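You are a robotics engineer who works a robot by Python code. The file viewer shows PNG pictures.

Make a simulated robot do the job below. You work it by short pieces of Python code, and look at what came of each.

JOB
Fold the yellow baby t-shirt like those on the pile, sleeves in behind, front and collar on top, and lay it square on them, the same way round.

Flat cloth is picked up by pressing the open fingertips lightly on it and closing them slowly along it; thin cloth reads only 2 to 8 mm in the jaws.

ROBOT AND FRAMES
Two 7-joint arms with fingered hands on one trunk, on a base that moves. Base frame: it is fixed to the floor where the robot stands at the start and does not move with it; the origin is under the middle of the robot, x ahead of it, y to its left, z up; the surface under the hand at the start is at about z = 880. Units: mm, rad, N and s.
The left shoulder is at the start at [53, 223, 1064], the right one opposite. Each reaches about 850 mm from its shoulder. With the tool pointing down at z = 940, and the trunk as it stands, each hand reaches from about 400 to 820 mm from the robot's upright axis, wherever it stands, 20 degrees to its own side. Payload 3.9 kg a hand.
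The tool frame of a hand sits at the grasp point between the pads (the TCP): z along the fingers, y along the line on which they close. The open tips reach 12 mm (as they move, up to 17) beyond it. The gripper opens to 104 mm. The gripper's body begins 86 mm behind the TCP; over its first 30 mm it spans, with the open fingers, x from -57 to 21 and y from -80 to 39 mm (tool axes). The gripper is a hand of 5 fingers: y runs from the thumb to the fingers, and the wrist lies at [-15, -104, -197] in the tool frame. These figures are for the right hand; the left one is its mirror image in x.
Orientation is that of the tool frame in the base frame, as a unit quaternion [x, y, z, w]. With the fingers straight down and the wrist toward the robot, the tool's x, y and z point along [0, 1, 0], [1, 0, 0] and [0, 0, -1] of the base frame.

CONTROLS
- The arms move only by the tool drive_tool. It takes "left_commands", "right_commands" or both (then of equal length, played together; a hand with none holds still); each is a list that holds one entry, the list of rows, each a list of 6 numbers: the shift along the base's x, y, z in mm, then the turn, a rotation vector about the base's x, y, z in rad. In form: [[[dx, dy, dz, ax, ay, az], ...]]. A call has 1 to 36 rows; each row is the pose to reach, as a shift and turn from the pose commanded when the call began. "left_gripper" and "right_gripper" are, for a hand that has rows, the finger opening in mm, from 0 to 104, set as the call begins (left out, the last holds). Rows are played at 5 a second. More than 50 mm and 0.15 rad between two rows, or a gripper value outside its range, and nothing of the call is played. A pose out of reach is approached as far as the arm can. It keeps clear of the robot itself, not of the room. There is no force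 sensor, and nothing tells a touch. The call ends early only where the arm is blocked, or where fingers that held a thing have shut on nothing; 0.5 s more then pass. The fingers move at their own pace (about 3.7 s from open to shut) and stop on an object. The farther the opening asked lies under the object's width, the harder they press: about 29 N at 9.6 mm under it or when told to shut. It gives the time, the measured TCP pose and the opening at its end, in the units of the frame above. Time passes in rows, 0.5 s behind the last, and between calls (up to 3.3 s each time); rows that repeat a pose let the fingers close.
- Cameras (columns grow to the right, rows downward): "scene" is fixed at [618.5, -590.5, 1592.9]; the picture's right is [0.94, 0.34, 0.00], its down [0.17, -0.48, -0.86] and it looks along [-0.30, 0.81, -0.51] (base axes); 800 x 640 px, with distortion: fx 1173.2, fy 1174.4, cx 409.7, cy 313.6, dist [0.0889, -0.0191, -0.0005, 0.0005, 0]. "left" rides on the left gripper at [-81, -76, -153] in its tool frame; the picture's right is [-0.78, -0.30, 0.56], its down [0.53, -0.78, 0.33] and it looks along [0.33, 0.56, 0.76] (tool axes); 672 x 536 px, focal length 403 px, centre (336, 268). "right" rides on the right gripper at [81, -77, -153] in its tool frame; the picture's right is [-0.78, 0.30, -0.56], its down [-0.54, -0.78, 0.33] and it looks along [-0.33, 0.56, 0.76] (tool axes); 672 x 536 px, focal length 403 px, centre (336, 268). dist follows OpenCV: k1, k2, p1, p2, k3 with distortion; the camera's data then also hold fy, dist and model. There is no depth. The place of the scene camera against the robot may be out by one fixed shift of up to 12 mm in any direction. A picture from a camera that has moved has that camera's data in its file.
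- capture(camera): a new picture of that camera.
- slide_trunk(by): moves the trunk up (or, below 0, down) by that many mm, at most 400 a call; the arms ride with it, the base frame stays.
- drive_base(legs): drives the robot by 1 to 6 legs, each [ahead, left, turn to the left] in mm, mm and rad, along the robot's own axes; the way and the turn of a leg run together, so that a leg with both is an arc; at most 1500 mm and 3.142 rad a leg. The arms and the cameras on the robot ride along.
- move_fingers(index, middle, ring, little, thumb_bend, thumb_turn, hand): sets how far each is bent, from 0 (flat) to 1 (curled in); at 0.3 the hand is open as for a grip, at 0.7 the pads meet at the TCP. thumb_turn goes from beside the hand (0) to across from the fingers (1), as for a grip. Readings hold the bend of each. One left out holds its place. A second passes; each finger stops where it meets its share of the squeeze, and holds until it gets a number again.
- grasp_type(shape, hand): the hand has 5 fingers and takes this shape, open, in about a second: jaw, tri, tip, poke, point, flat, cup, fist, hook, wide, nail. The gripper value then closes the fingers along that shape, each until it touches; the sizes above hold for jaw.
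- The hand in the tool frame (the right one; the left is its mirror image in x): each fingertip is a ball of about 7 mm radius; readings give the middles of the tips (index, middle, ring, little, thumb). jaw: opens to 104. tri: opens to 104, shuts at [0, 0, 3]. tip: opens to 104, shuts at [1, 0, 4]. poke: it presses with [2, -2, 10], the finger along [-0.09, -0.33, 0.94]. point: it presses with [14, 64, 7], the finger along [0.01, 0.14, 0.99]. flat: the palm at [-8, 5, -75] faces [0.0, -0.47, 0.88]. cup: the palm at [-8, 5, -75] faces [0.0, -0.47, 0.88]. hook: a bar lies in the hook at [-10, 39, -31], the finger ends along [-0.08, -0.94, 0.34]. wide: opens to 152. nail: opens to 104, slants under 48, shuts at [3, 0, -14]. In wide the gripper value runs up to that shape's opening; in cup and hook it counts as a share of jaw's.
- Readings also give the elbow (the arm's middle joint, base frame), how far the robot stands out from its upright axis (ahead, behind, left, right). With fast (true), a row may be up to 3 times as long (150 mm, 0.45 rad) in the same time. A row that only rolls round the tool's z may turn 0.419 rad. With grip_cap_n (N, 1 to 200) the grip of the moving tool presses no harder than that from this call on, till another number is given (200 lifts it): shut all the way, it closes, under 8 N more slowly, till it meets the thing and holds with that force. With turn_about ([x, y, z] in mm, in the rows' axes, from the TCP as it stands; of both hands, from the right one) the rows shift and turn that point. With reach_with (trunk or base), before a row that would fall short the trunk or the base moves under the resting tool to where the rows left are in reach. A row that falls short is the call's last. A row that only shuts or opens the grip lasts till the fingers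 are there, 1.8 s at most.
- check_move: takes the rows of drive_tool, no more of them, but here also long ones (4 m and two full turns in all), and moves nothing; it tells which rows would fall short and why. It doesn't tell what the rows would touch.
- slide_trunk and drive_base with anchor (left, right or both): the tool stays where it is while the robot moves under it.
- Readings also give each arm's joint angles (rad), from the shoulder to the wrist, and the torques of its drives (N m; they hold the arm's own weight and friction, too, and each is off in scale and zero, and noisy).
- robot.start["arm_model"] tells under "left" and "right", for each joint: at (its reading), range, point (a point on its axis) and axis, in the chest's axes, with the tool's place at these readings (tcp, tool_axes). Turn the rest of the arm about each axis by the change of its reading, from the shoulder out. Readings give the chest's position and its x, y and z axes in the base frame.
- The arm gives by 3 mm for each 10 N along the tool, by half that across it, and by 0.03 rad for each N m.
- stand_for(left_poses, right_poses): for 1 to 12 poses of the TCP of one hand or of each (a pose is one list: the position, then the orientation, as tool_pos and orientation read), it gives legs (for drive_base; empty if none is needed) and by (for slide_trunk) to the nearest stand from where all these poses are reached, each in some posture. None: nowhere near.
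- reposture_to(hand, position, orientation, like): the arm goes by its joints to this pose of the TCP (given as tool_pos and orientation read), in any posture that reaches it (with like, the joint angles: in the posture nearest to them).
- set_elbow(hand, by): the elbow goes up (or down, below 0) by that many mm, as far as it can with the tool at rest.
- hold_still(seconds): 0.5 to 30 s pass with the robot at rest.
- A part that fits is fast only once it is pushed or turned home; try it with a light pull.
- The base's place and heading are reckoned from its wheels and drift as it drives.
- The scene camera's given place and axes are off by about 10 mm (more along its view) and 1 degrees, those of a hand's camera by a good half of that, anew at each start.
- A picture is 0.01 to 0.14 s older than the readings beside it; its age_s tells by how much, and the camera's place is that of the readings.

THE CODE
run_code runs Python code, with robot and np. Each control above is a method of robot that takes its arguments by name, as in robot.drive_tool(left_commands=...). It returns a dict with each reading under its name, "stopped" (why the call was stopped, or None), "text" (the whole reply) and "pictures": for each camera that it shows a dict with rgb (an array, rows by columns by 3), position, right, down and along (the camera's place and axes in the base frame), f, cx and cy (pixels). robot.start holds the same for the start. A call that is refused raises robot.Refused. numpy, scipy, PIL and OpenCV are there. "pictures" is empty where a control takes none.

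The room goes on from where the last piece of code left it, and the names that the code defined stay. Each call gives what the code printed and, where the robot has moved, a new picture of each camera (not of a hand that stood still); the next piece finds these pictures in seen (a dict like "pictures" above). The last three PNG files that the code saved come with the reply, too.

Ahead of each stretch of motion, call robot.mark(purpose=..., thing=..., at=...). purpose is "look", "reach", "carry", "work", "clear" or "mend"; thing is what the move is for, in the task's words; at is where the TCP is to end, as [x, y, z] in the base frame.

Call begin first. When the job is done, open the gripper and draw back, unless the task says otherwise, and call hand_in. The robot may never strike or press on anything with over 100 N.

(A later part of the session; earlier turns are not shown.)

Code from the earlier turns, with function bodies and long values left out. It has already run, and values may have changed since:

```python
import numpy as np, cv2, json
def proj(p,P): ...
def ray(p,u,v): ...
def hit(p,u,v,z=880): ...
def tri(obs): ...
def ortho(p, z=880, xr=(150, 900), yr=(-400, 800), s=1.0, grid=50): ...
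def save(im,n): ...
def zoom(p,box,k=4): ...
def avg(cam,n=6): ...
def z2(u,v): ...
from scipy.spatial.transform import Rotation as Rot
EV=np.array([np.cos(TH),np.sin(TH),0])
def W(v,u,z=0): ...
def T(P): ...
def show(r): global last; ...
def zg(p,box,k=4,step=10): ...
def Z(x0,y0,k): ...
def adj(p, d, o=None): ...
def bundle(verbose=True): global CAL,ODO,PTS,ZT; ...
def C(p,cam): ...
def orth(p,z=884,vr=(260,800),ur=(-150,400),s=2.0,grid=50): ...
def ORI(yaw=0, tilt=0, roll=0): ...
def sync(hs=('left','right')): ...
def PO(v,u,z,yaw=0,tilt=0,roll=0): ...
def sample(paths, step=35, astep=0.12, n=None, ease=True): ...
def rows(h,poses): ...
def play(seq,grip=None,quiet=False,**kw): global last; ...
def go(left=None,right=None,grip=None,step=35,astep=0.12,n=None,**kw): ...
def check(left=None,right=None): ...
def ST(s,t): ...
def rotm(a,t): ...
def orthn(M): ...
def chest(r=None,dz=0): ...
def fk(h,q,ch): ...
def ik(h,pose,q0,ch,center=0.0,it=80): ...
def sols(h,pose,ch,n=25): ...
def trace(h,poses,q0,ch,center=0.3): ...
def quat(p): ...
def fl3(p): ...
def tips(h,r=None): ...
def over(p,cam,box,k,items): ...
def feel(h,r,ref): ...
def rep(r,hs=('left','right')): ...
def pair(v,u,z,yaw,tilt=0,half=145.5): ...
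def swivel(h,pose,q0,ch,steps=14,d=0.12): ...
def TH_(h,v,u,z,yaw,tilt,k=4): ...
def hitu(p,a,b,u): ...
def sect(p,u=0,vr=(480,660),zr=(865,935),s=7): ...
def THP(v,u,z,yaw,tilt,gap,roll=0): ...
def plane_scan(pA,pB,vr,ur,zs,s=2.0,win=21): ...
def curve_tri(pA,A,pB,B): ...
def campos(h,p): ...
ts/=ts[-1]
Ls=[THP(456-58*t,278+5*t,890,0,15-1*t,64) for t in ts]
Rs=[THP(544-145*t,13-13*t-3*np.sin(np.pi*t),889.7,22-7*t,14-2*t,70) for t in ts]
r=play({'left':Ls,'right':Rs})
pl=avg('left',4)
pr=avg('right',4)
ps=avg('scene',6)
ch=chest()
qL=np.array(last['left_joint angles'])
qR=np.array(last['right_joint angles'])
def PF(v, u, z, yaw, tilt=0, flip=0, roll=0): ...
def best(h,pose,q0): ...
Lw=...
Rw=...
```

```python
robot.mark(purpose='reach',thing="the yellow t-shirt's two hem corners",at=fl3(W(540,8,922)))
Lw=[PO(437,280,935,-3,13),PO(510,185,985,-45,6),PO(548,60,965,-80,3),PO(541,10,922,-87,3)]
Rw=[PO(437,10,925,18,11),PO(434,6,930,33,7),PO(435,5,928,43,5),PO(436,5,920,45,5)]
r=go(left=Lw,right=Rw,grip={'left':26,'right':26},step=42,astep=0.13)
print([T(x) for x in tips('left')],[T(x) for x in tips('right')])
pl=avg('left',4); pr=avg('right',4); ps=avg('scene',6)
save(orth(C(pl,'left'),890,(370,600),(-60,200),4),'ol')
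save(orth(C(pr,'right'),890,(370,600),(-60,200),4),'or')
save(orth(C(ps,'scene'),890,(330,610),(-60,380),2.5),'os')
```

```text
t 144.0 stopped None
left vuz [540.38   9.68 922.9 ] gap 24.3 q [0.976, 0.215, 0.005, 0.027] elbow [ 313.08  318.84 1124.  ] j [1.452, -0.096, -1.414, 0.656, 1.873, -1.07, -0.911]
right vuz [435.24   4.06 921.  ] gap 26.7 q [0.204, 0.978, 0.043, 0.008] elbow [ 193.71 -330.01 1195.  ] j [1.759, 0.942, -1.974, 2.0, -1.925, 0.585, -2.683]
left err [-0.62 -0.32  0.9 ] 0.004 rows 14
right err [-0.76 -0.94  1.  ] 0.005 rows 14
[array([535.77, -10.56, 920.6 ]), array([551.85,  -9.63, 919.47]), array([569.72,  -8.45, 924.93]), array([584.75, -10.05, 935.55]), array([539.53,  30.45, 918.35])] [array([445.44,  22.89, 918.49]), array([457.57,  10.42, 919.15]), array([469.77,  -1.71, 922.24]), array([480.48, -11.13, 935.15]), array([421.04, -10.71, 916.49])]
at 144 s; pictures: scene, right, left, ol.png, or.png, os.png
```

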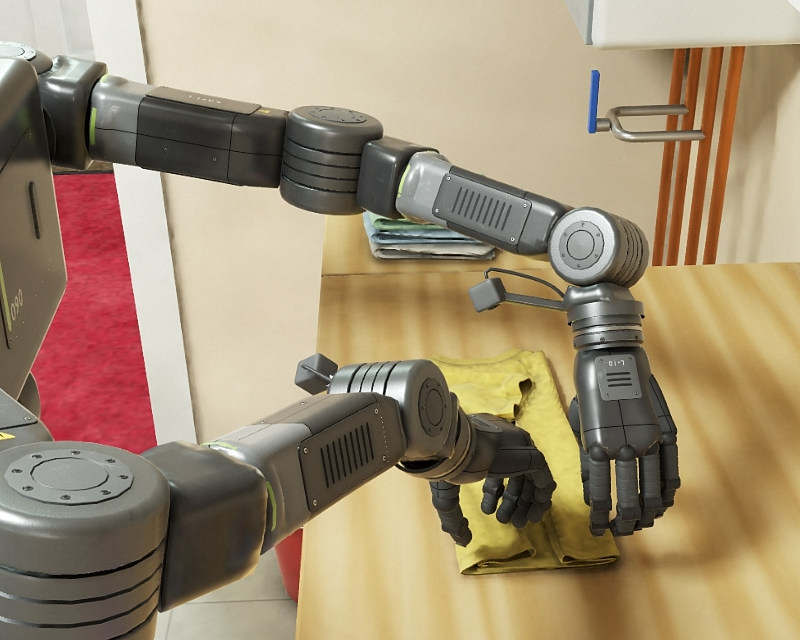

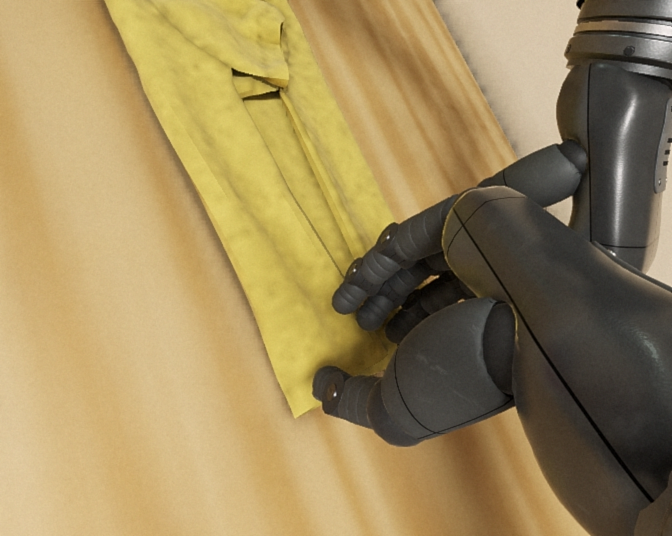

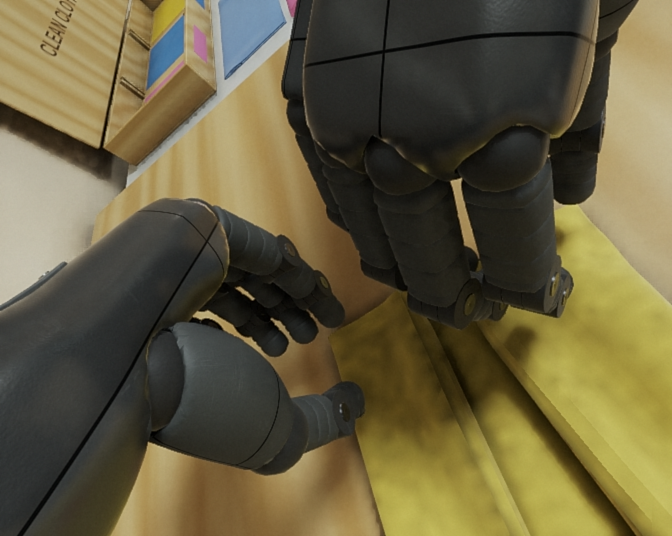

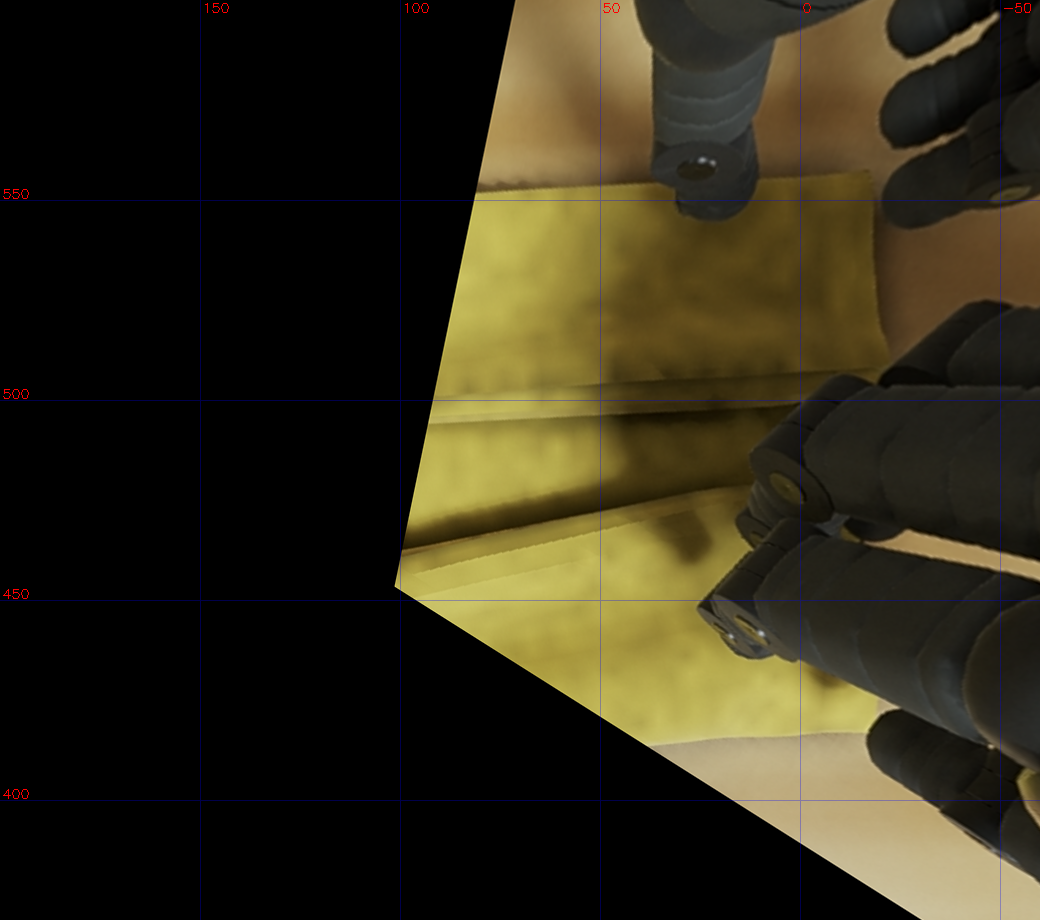

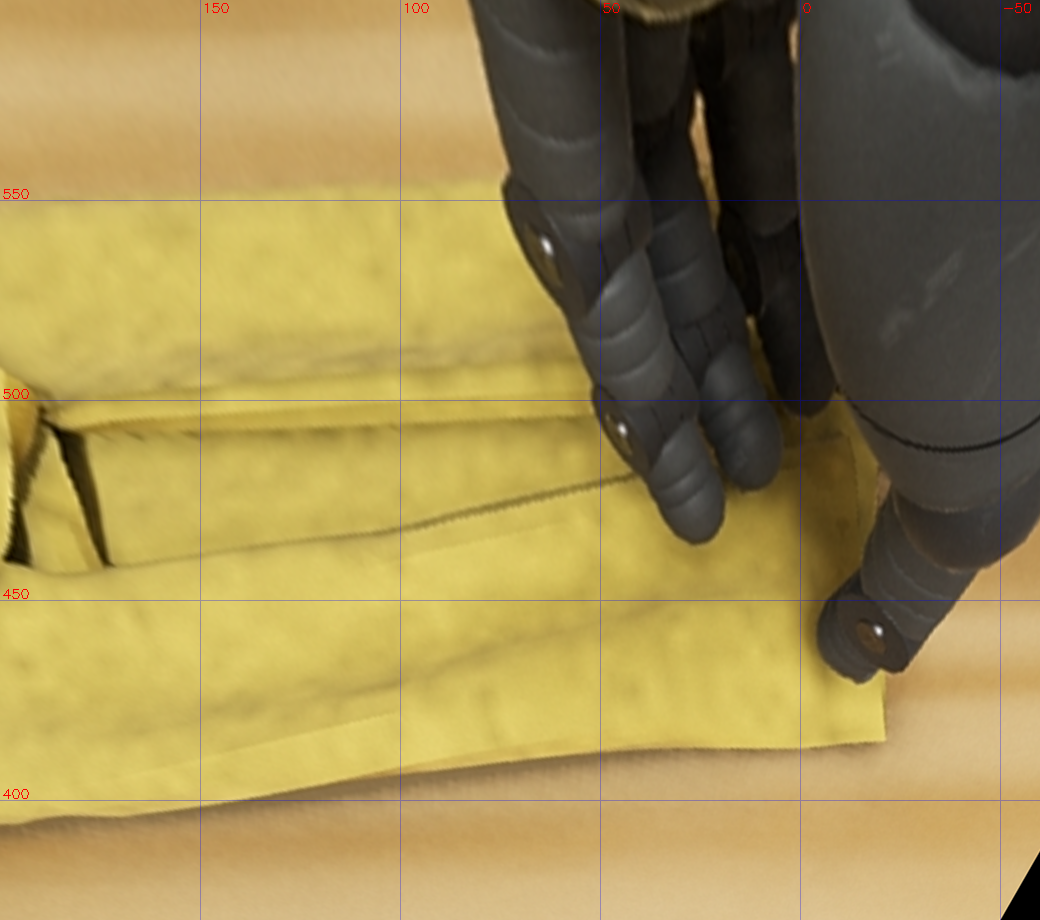

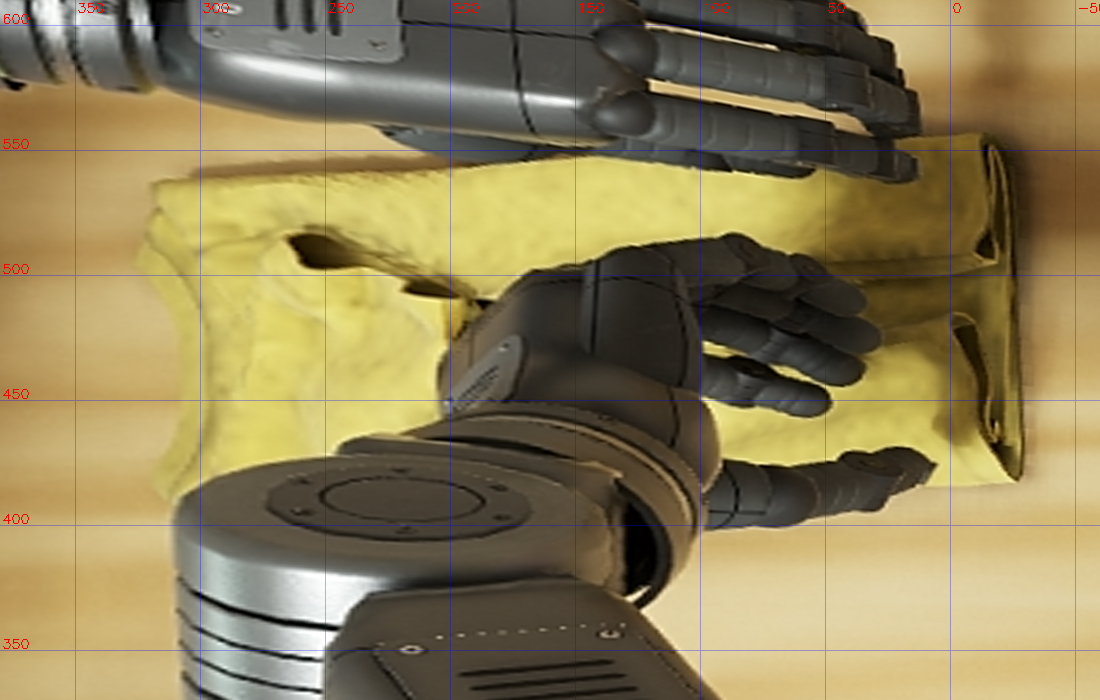

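```python
REF=last
r=play({'left':[PO(539,13,907,-87,3),PO(537.5,14.5,896,-87,3),PO(537.5,14.5,891.5,-87,3)],'right':[PO(440,8,906,45,5),PO(442,9.5,896,45,5),PO(442,9.5,891.3,45,5)]})
rep(r); print([T(x) for x in tips('left')],[T(x) for x in tips('right')])
```

```text
t 145.1 stopped None
left vuz [536.73  14.04 896.  ] gap 24.6 q [0.976, 0.216, 0.005, 0.026] elbow [ 311.03  321.8  1108.  ] j [1.401, -0.086, -1.412, 0.665, 1.848, -1.038, -0.93]
right vuz [441.07   8.95 894.9 ] gap 27.3 q [0.204, 0.978, 0.044, 0.009] elbow [ 204.28 -322.38 1181.  ] j [1.689, 0.906, -1.974, 1.953, -1.998, 0.546, -2.648]
left err [-0.77 -0.46  4.5 ] 0.005 rows 3
right err [-0.93 -0.55  3.6 ] 0.005 rows 3
left z 896.0 cmd 891.5 F [ 0.69 -0.04  5.27] dt [-2.92  0.6  -1.92 -0.07 -0.39 -0.42  0.04] gap 24.6 tips [[-5.7, 19.8, 3.4], [10.4, 19.7, 4.5], [0.3, -21.0, 3.4]]
right z 894.9 cmd 891.3 F [ 0.21 -0.11  4.19] dt [-1.38 -0.21 -2.02 -0.14  0.14  0.44 -0.09] gap 27.3 tips [[6.2, 20.2, 4.3], [-11.2, 20.1, 3.6], [-0.5, -20.8, 2.7]]
[array([532.17,  -6.2 , 893.66]), array([548.24,  -5.25, 892.53]), array([566.11,  -4.04, 898.  ]), array([581.14,  -5.63, 908.63]), array([535.84,  34.82, 891.49])] [array([451.27,  27.79, 892.43]), array([463.4 ,  15.31, 893.11]), array([475.59,   3.18, 896.23]), array([486.26,  -6.25, 909.16]), array([426.87,  -5.81, 890.34])]
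at 145 s; pictures: scene, right, left
```

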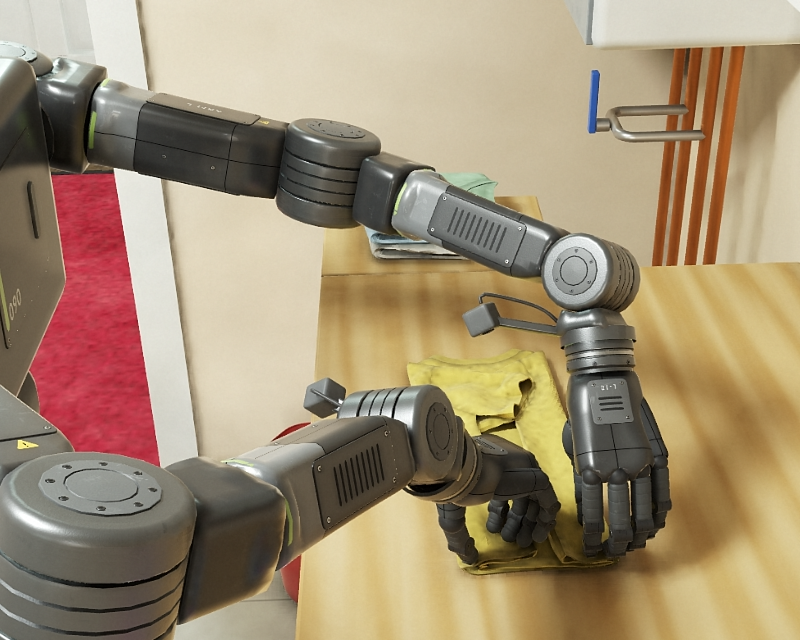

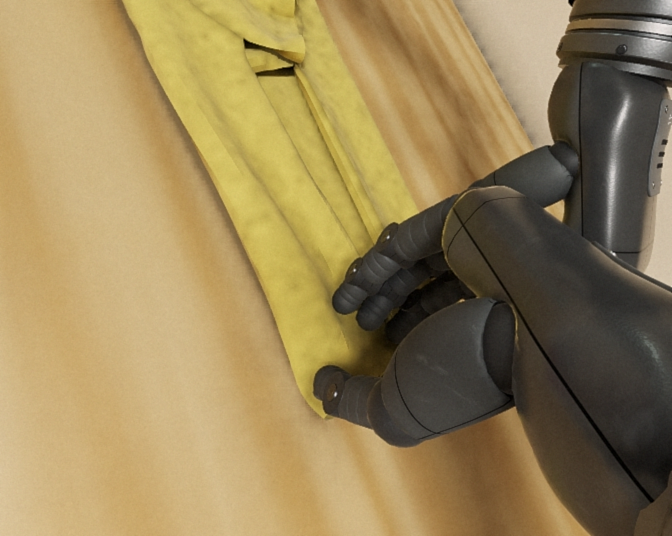

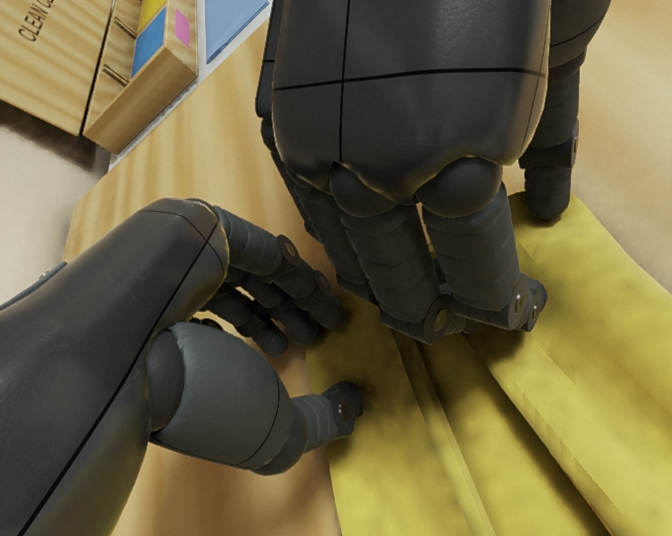

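```python
robot.mark(purpose='work',thing="fold the yellow t-shirt's hem up to its collar",at=fl3(W(520,300,930)))
f=[0.15,0.4,0.7,0.9,1,1,1]
r=play({'left':[PO(537.5,14.5+4*t,891.3,-87,3-2*min(1,3*t)) for t in f],'right':[PO(442+7*t,9.5+4*t,891.0,45,5-2*min(1,3*t)) for t in f]},grip={'left':0,'right':0})
rep(r); print([T(x) for x in tips('left')],[T(x) for x in tips('right')])
pl=avg('left',3); pr=avg('right',3); ps=avg('scene',6)
save(zoom(ps,(420,440,700,600),4),'zs'); save(zoom(pl,(260,180,600,460),3),'zl'); save(zoom(pr,(220,220,480,460),4),'zr')
```

```text
t 147.1 stopped None
left vuz [536.72  17.27 895.9 ] gap 0.0 q [0.976, 0.216, 0.003, 0.011] elbow [ 311.22  319.58 1111.  ] j [1.412, -0.091, -1.424, 0.661, 1.836, -1.054, -0.916]
right vuz [448.43  13.66 895.2 ] gap 0.0 q [0.201, 0.979, 0.028, 0.005] elbow [ 214.66 -312.52 1185.  ] j [1.705, 0.862, -1.979, 1.909, -1.927, 0.567, -2.693]
left err [-0.78 -1.23  4.6 ] 0.007 rows 7
right err [-0.57  0.16  4.2 ] 0.005 rows 7
left z 895.9 cmd 891.3 F [ 0.19 -0.64  5.62] dt [-2.92  0.57 -1.94 -0.73 -0.54 -0.43 -0.06] gap 0.0 tips [[-6.2, 5.7, 4.6], [13.6, 3.5, 3.9], [1.2, -9.2, 4.8]]
right z 895.2 cmd 891.0 F [2.03 1.16 3.58] dt [-1.71  0.57 -2.49  0.2   0.27  0.67 -0.06] gap 0.0 tips [[6.9, 3.5, 4.0], [-9.9, 1.2, 3.8], [-0.1, -6.6, 3.3]]
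[array([530.87,  11.13, 891.42]), array([550.51,  14.46, 892.1 ]), array([565.01,  20.08, 895.6 ]), array([579.9 ,  18.7 , 907.87]), array([537.41,  26.41, 890.89])] [array([446.17,  21.17, 891.42]), array([456.44,   7.68, 891.46]), array([468.65,  -5.  , 894.22]), array([479.27, -15.91, 907.1 ]), array([443.98,   9.06, 891.53])]
at 147 s; pictures: scene, right, left, zs.png, zl.png, zr.png
```

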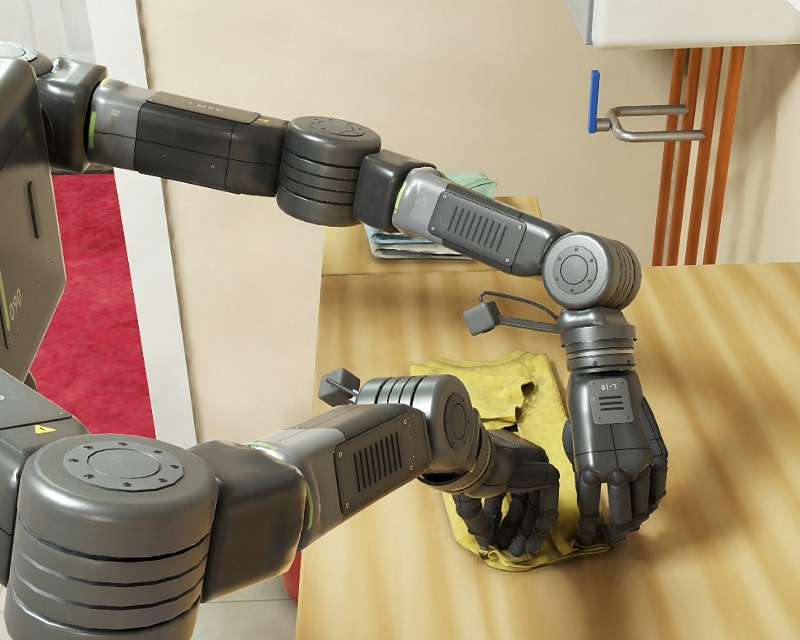

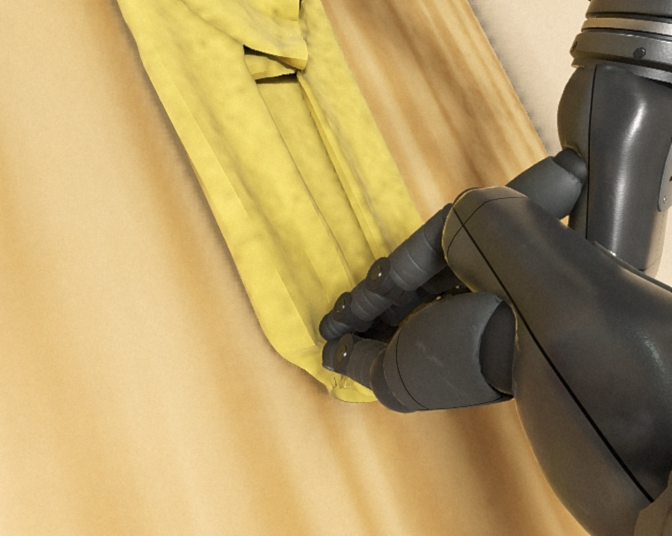

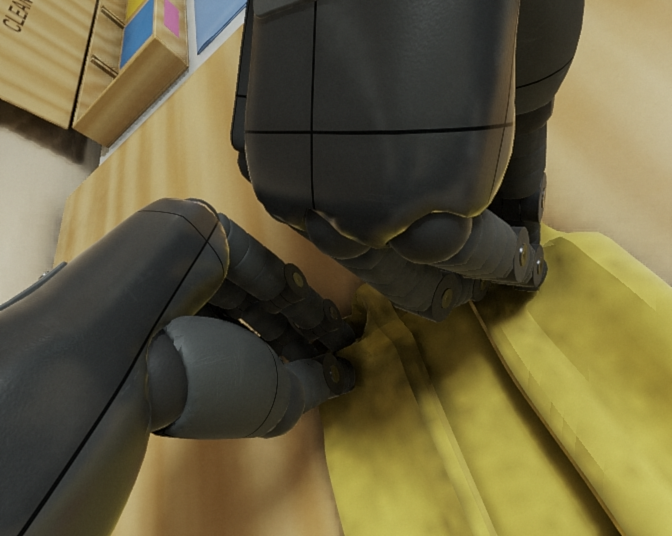

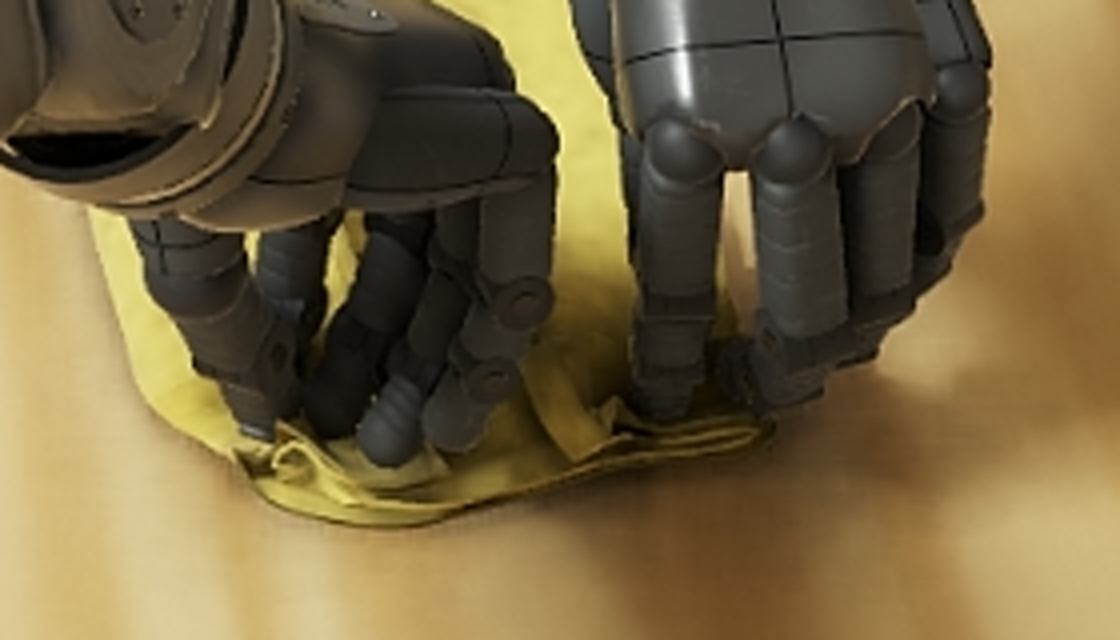

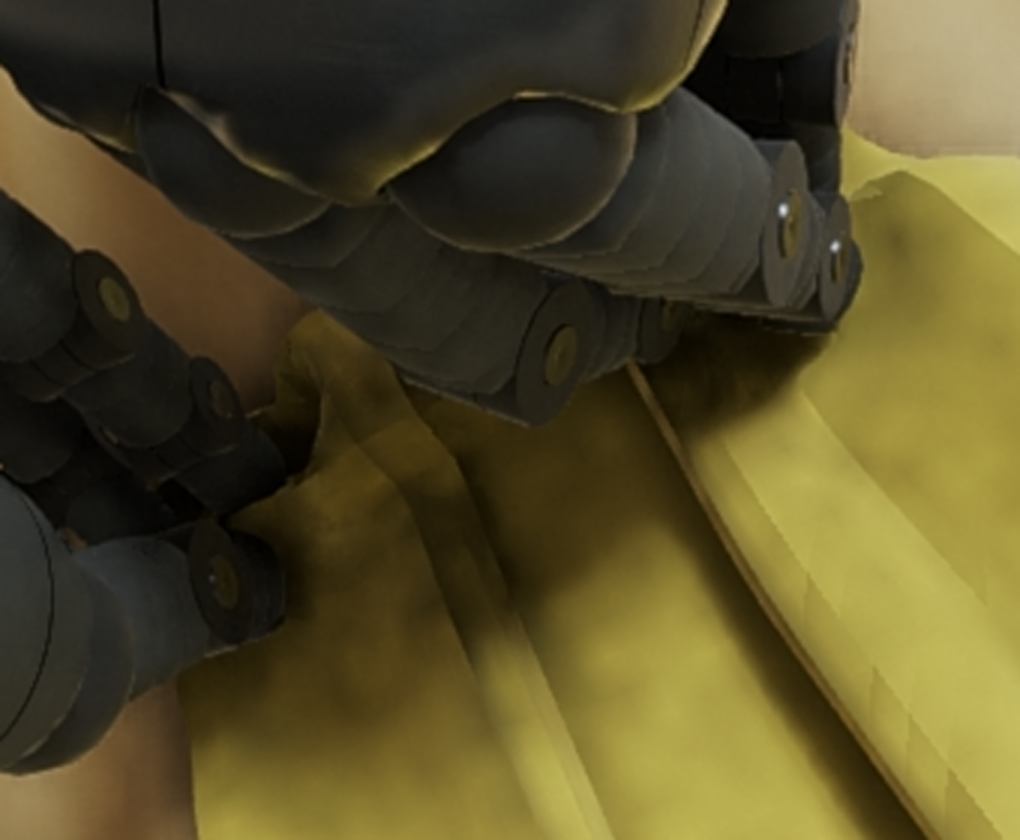

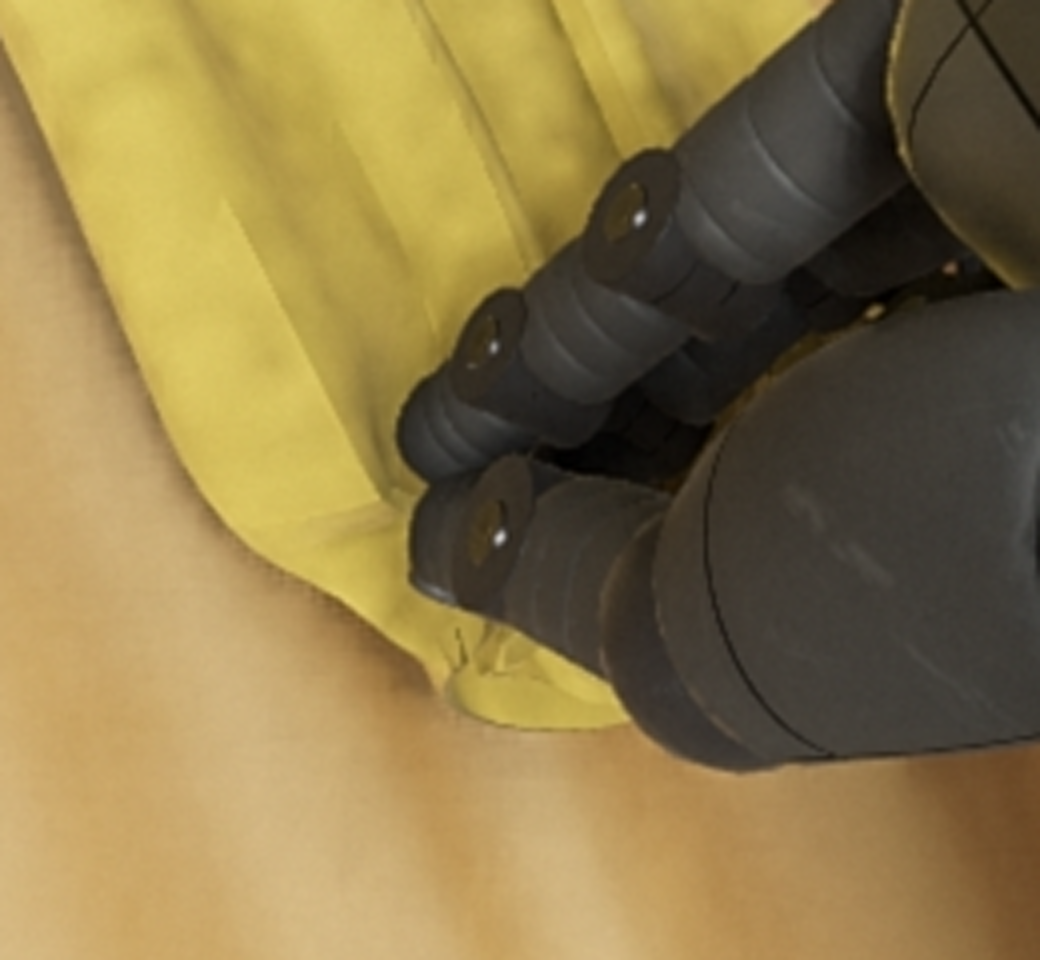

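```python
r=play({'left':[PF(537.5,u,z,-87,1,f) for u,z,f in[(19,899,0),(23,911,1),(30,926,3),(39,942,5)]],'right':[PF(448,u,z,45,3,f) for u,z,f in[(14,899,0),(18,911,.5),(25,926,1),(34,942,2)]]})
for h in('left','right'): print(h,r[h+'_fingertips'])
pl=avg('left',3); pr=avg('right',3); ps=avg('scene',6)
save(zoom(ps,(400,380,700,600),4),'zs')
```

```text
t 149.2 stopped None
left vuz [536.28  38.33 942.4 ] gap 0.0 q [0.975, 0.214, 0.007, 0.054] elbow [ 318.01  366.38 1124.  ] j [1.456, 0.052, -1.398, 0.852, 1.901, -1.052, -0.869]
right vuz [446.82  33.68 942.5 ] gap 0.0 q [0.202, 0.979, 0.014, 0.012] elbow [ 222.25 -301.55 1214.  ] j [1.819, 0.813, -1.953, 1.948, -1.85, 0.682, -2.651]
left err [-1.22 -0.67  0.4 ] 0.006 rows 4
right err [-1.18 -0.32  0.5 ] 0.008 rows 4
left [[-8.5, 7.7, 6.1], [6.8, 4.8, 3.9], [28.4, -1.2, 0.3], [43.2, 1.3, -11.9], [-2.1, -4.1, 3.4]]
right [[7.1, 4.6, 3.9], [-9.9, 1.2, 3.8], [-27.5, -1.3, 1.2], [-42.7, 1.5, -11.9], [0.1, -5.8, 4.0]]
at 149 s; pictures: scene, right, left, zs.png
```

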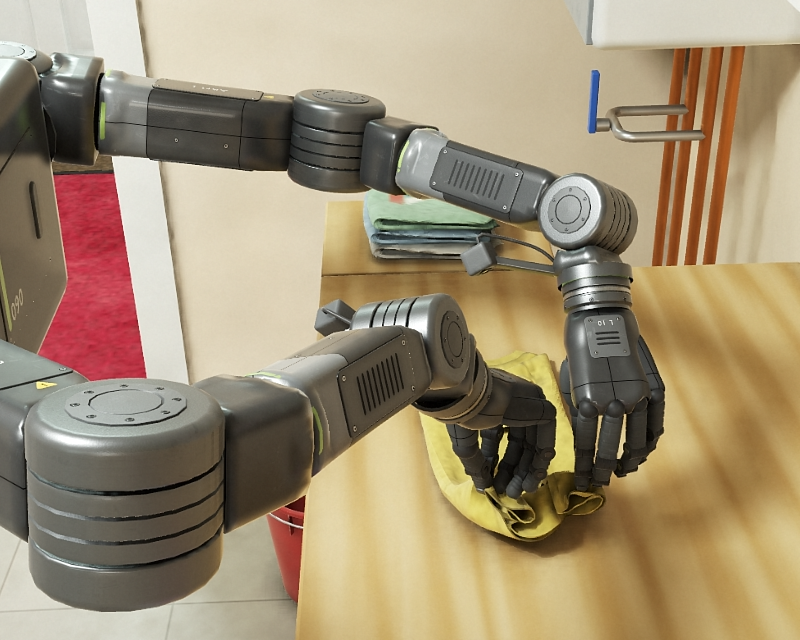

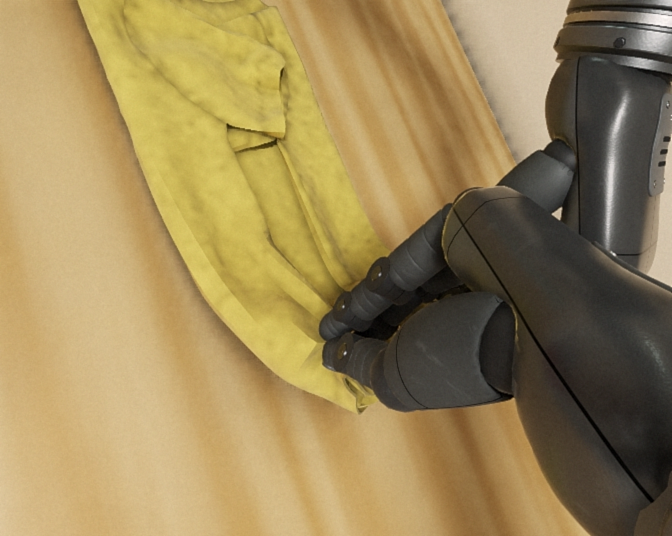

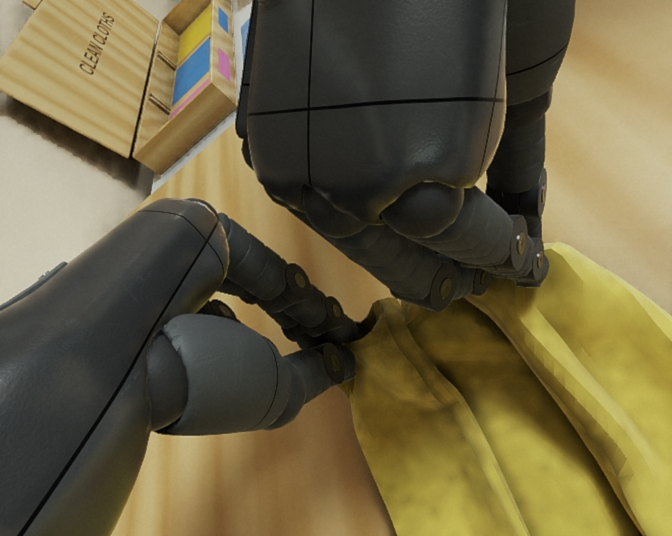

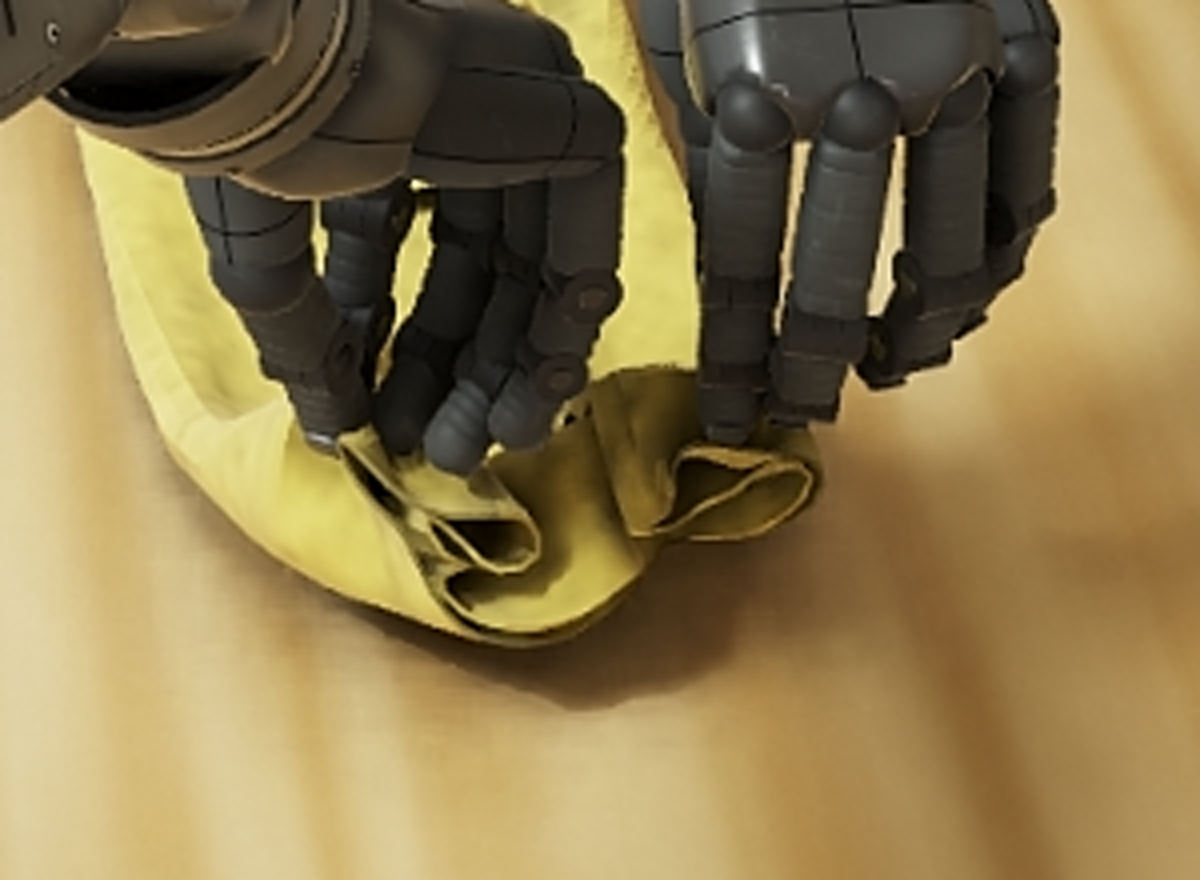

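```python
Lw=[PF(536,72,980,-87,1,9),PF(533,118,1016,-87,1,14),PF(530,165,1030,-87,1,19),PF(526,210,1017,-87,1,24),PF(523,245,990,-87,1,28)]
Rw=[PF(432,68,984,45,3,4),PF(420,116,1023,47,3,7),PF(414,167,1038,49,3,10),PF(410,214,1025,52,3,13),PF(407,251,997,54,3,15)]
r=go(left=Lw,right=Rw,step=24,astep=0.1)
for h in('left','right'): print(h,r[h+'_fingertips'])
pl=avg('left',3); pr=avg('right',3); ps=avg('scene',6)
save(zoom(ps,(360,220,660,500),4),'zs')
```

```text
t 153.1 stopped None
left vuz [521.72 244.63 990.4 ] gap 0.0 q [0.945, 0.207, 0.041, 0.248] elbow [ 251.76  548.8  1076.  ] j [1.218, 0.63, -1.04, 1.199, 2.217, -1.185, -1.192]
right vuz [405.88 251.02 998.  ] gap 0.0 q [0.124, 0.986, -0.087, 0.065] elbow [ 299.87  -90.27 1276.  ] j [1.951, 0.101, -1.838, 1.665, -1.674, 0.991, -2.487]
left err [-1.28 -0.37  0.4 ] 0.002 rows 13
right err [-1.12  0.02  1.  ] 0.006 rows 13
left [[-8.5, 7.7, 6.1], [6.8, 4.8, 3.9], [28.4, -1.2, 0.3], [43.2, 1.3, -11.9], [-2.1, -4.1, 3.4]]
right [[7.1, 4.6, 3.9], [-9.9, 1.2, 3.8], [-27.5, -1.3, 1.2], [-42.7, 1.5, -11.9], [0.1, -5.8, 4.0]]
at 153 s; pictures: scene, right, left, zs.png
```

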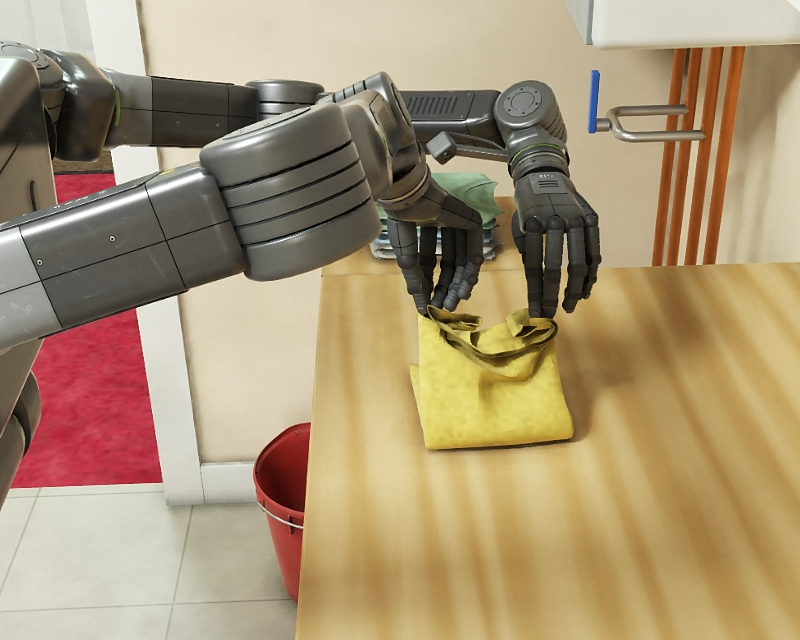

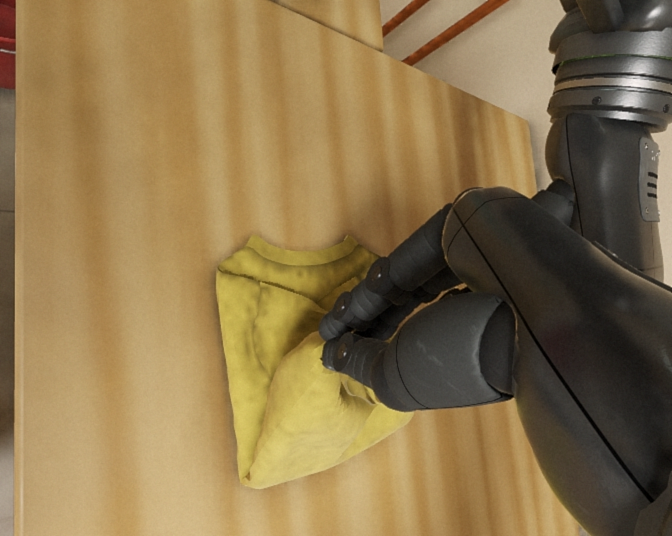

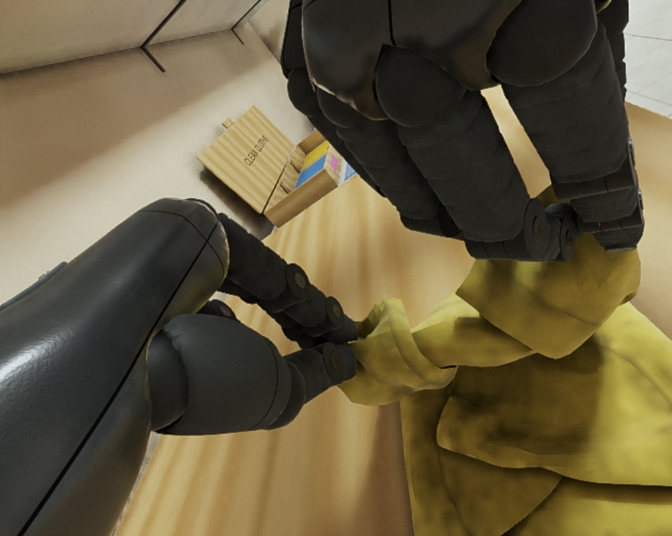

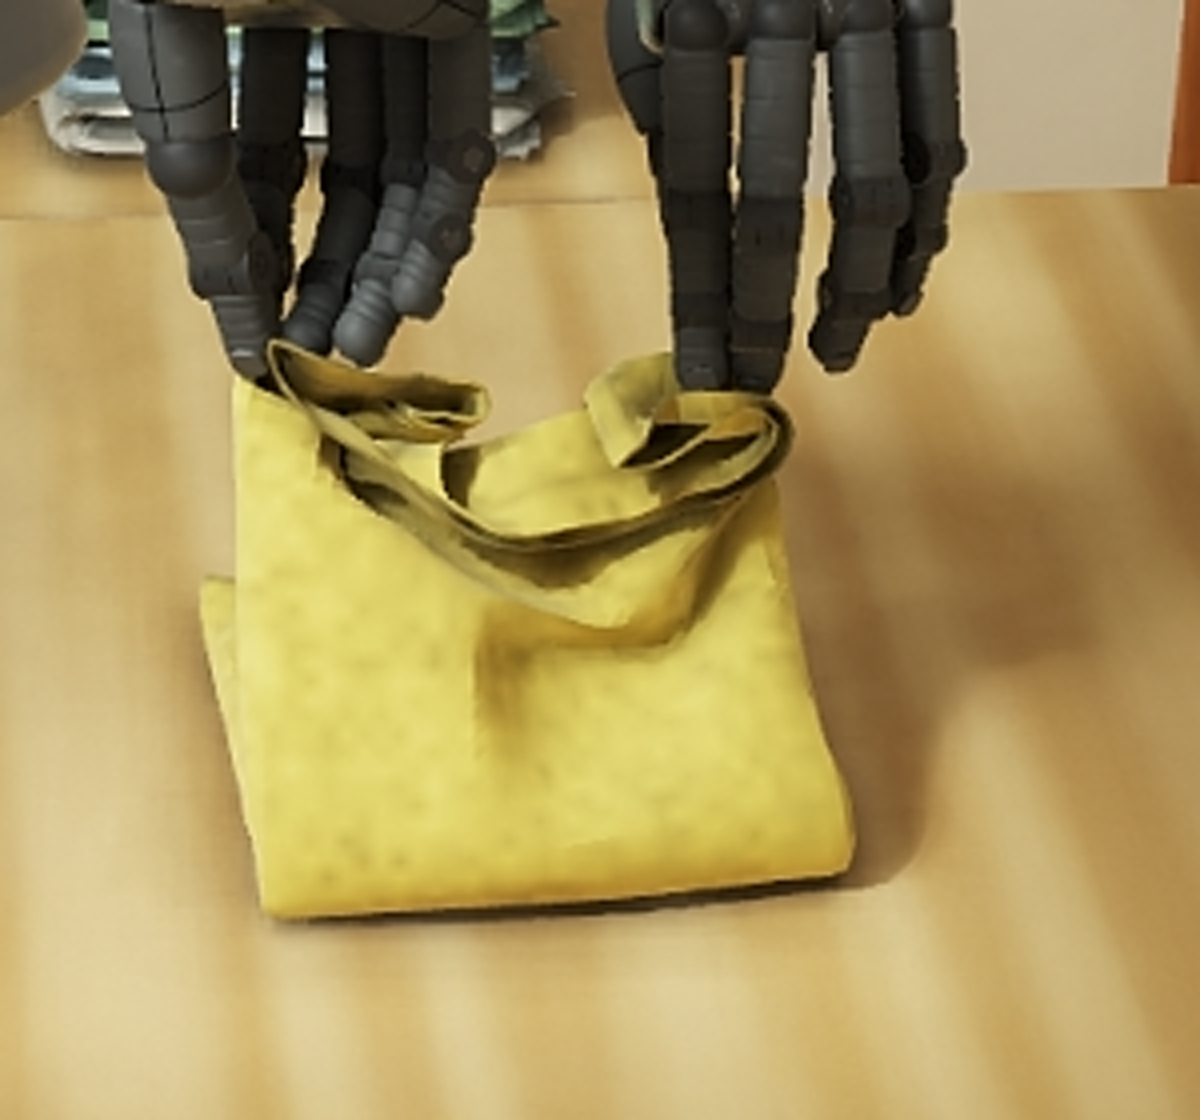

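```python
save(orth(C(pr,'right'),886,(340,600),(100,400),4),'or')
save(orth(C(ps,'scene'),888,(340,600),(100,400),4),'os')
Rr=C(pr,'right');S=C(ps,'scene')
for nm,p in [('near collar pt',(251,234)),('far collar pt',(351,235)),('near shoulder',(217,268)),('fold near',(250,489))]:
    print(nm,T(hit(Rr,*p,885)),T(hit(Rr,*p,892)))
zs=Z(360,220,4)
print(T(tri([(Rr,250,488),(S,*zs(272,915))])[0]),T(tri([(Rr,217,268),(S,*zs(202,578))])[0]))
for p in [(275,918),(560,898),(845,872)]: print(T(hit(S,*zs(*p),886)))
```

```text
near collar pt [418.79 324.06 885.  ] [415.27 322.6  892.  ]
far collar pt [514.57 326.92 885.  ] [508.52 325.38 892.  ]
near shoulder [391.71 299.46 885.  ] [388.91 298.66 892.  ]
fold near [405.41 149.87 885.  ] [402.25 153.02 892.  ]
[401.79 151.93 888.44] [389.21 298.74 891.48]
[400.77 152.65 886.  ]
[471.75 156.32 886.  ]
[543.62 162.61 886.  ]
at 153 s; pictures: or.png, os.png
```

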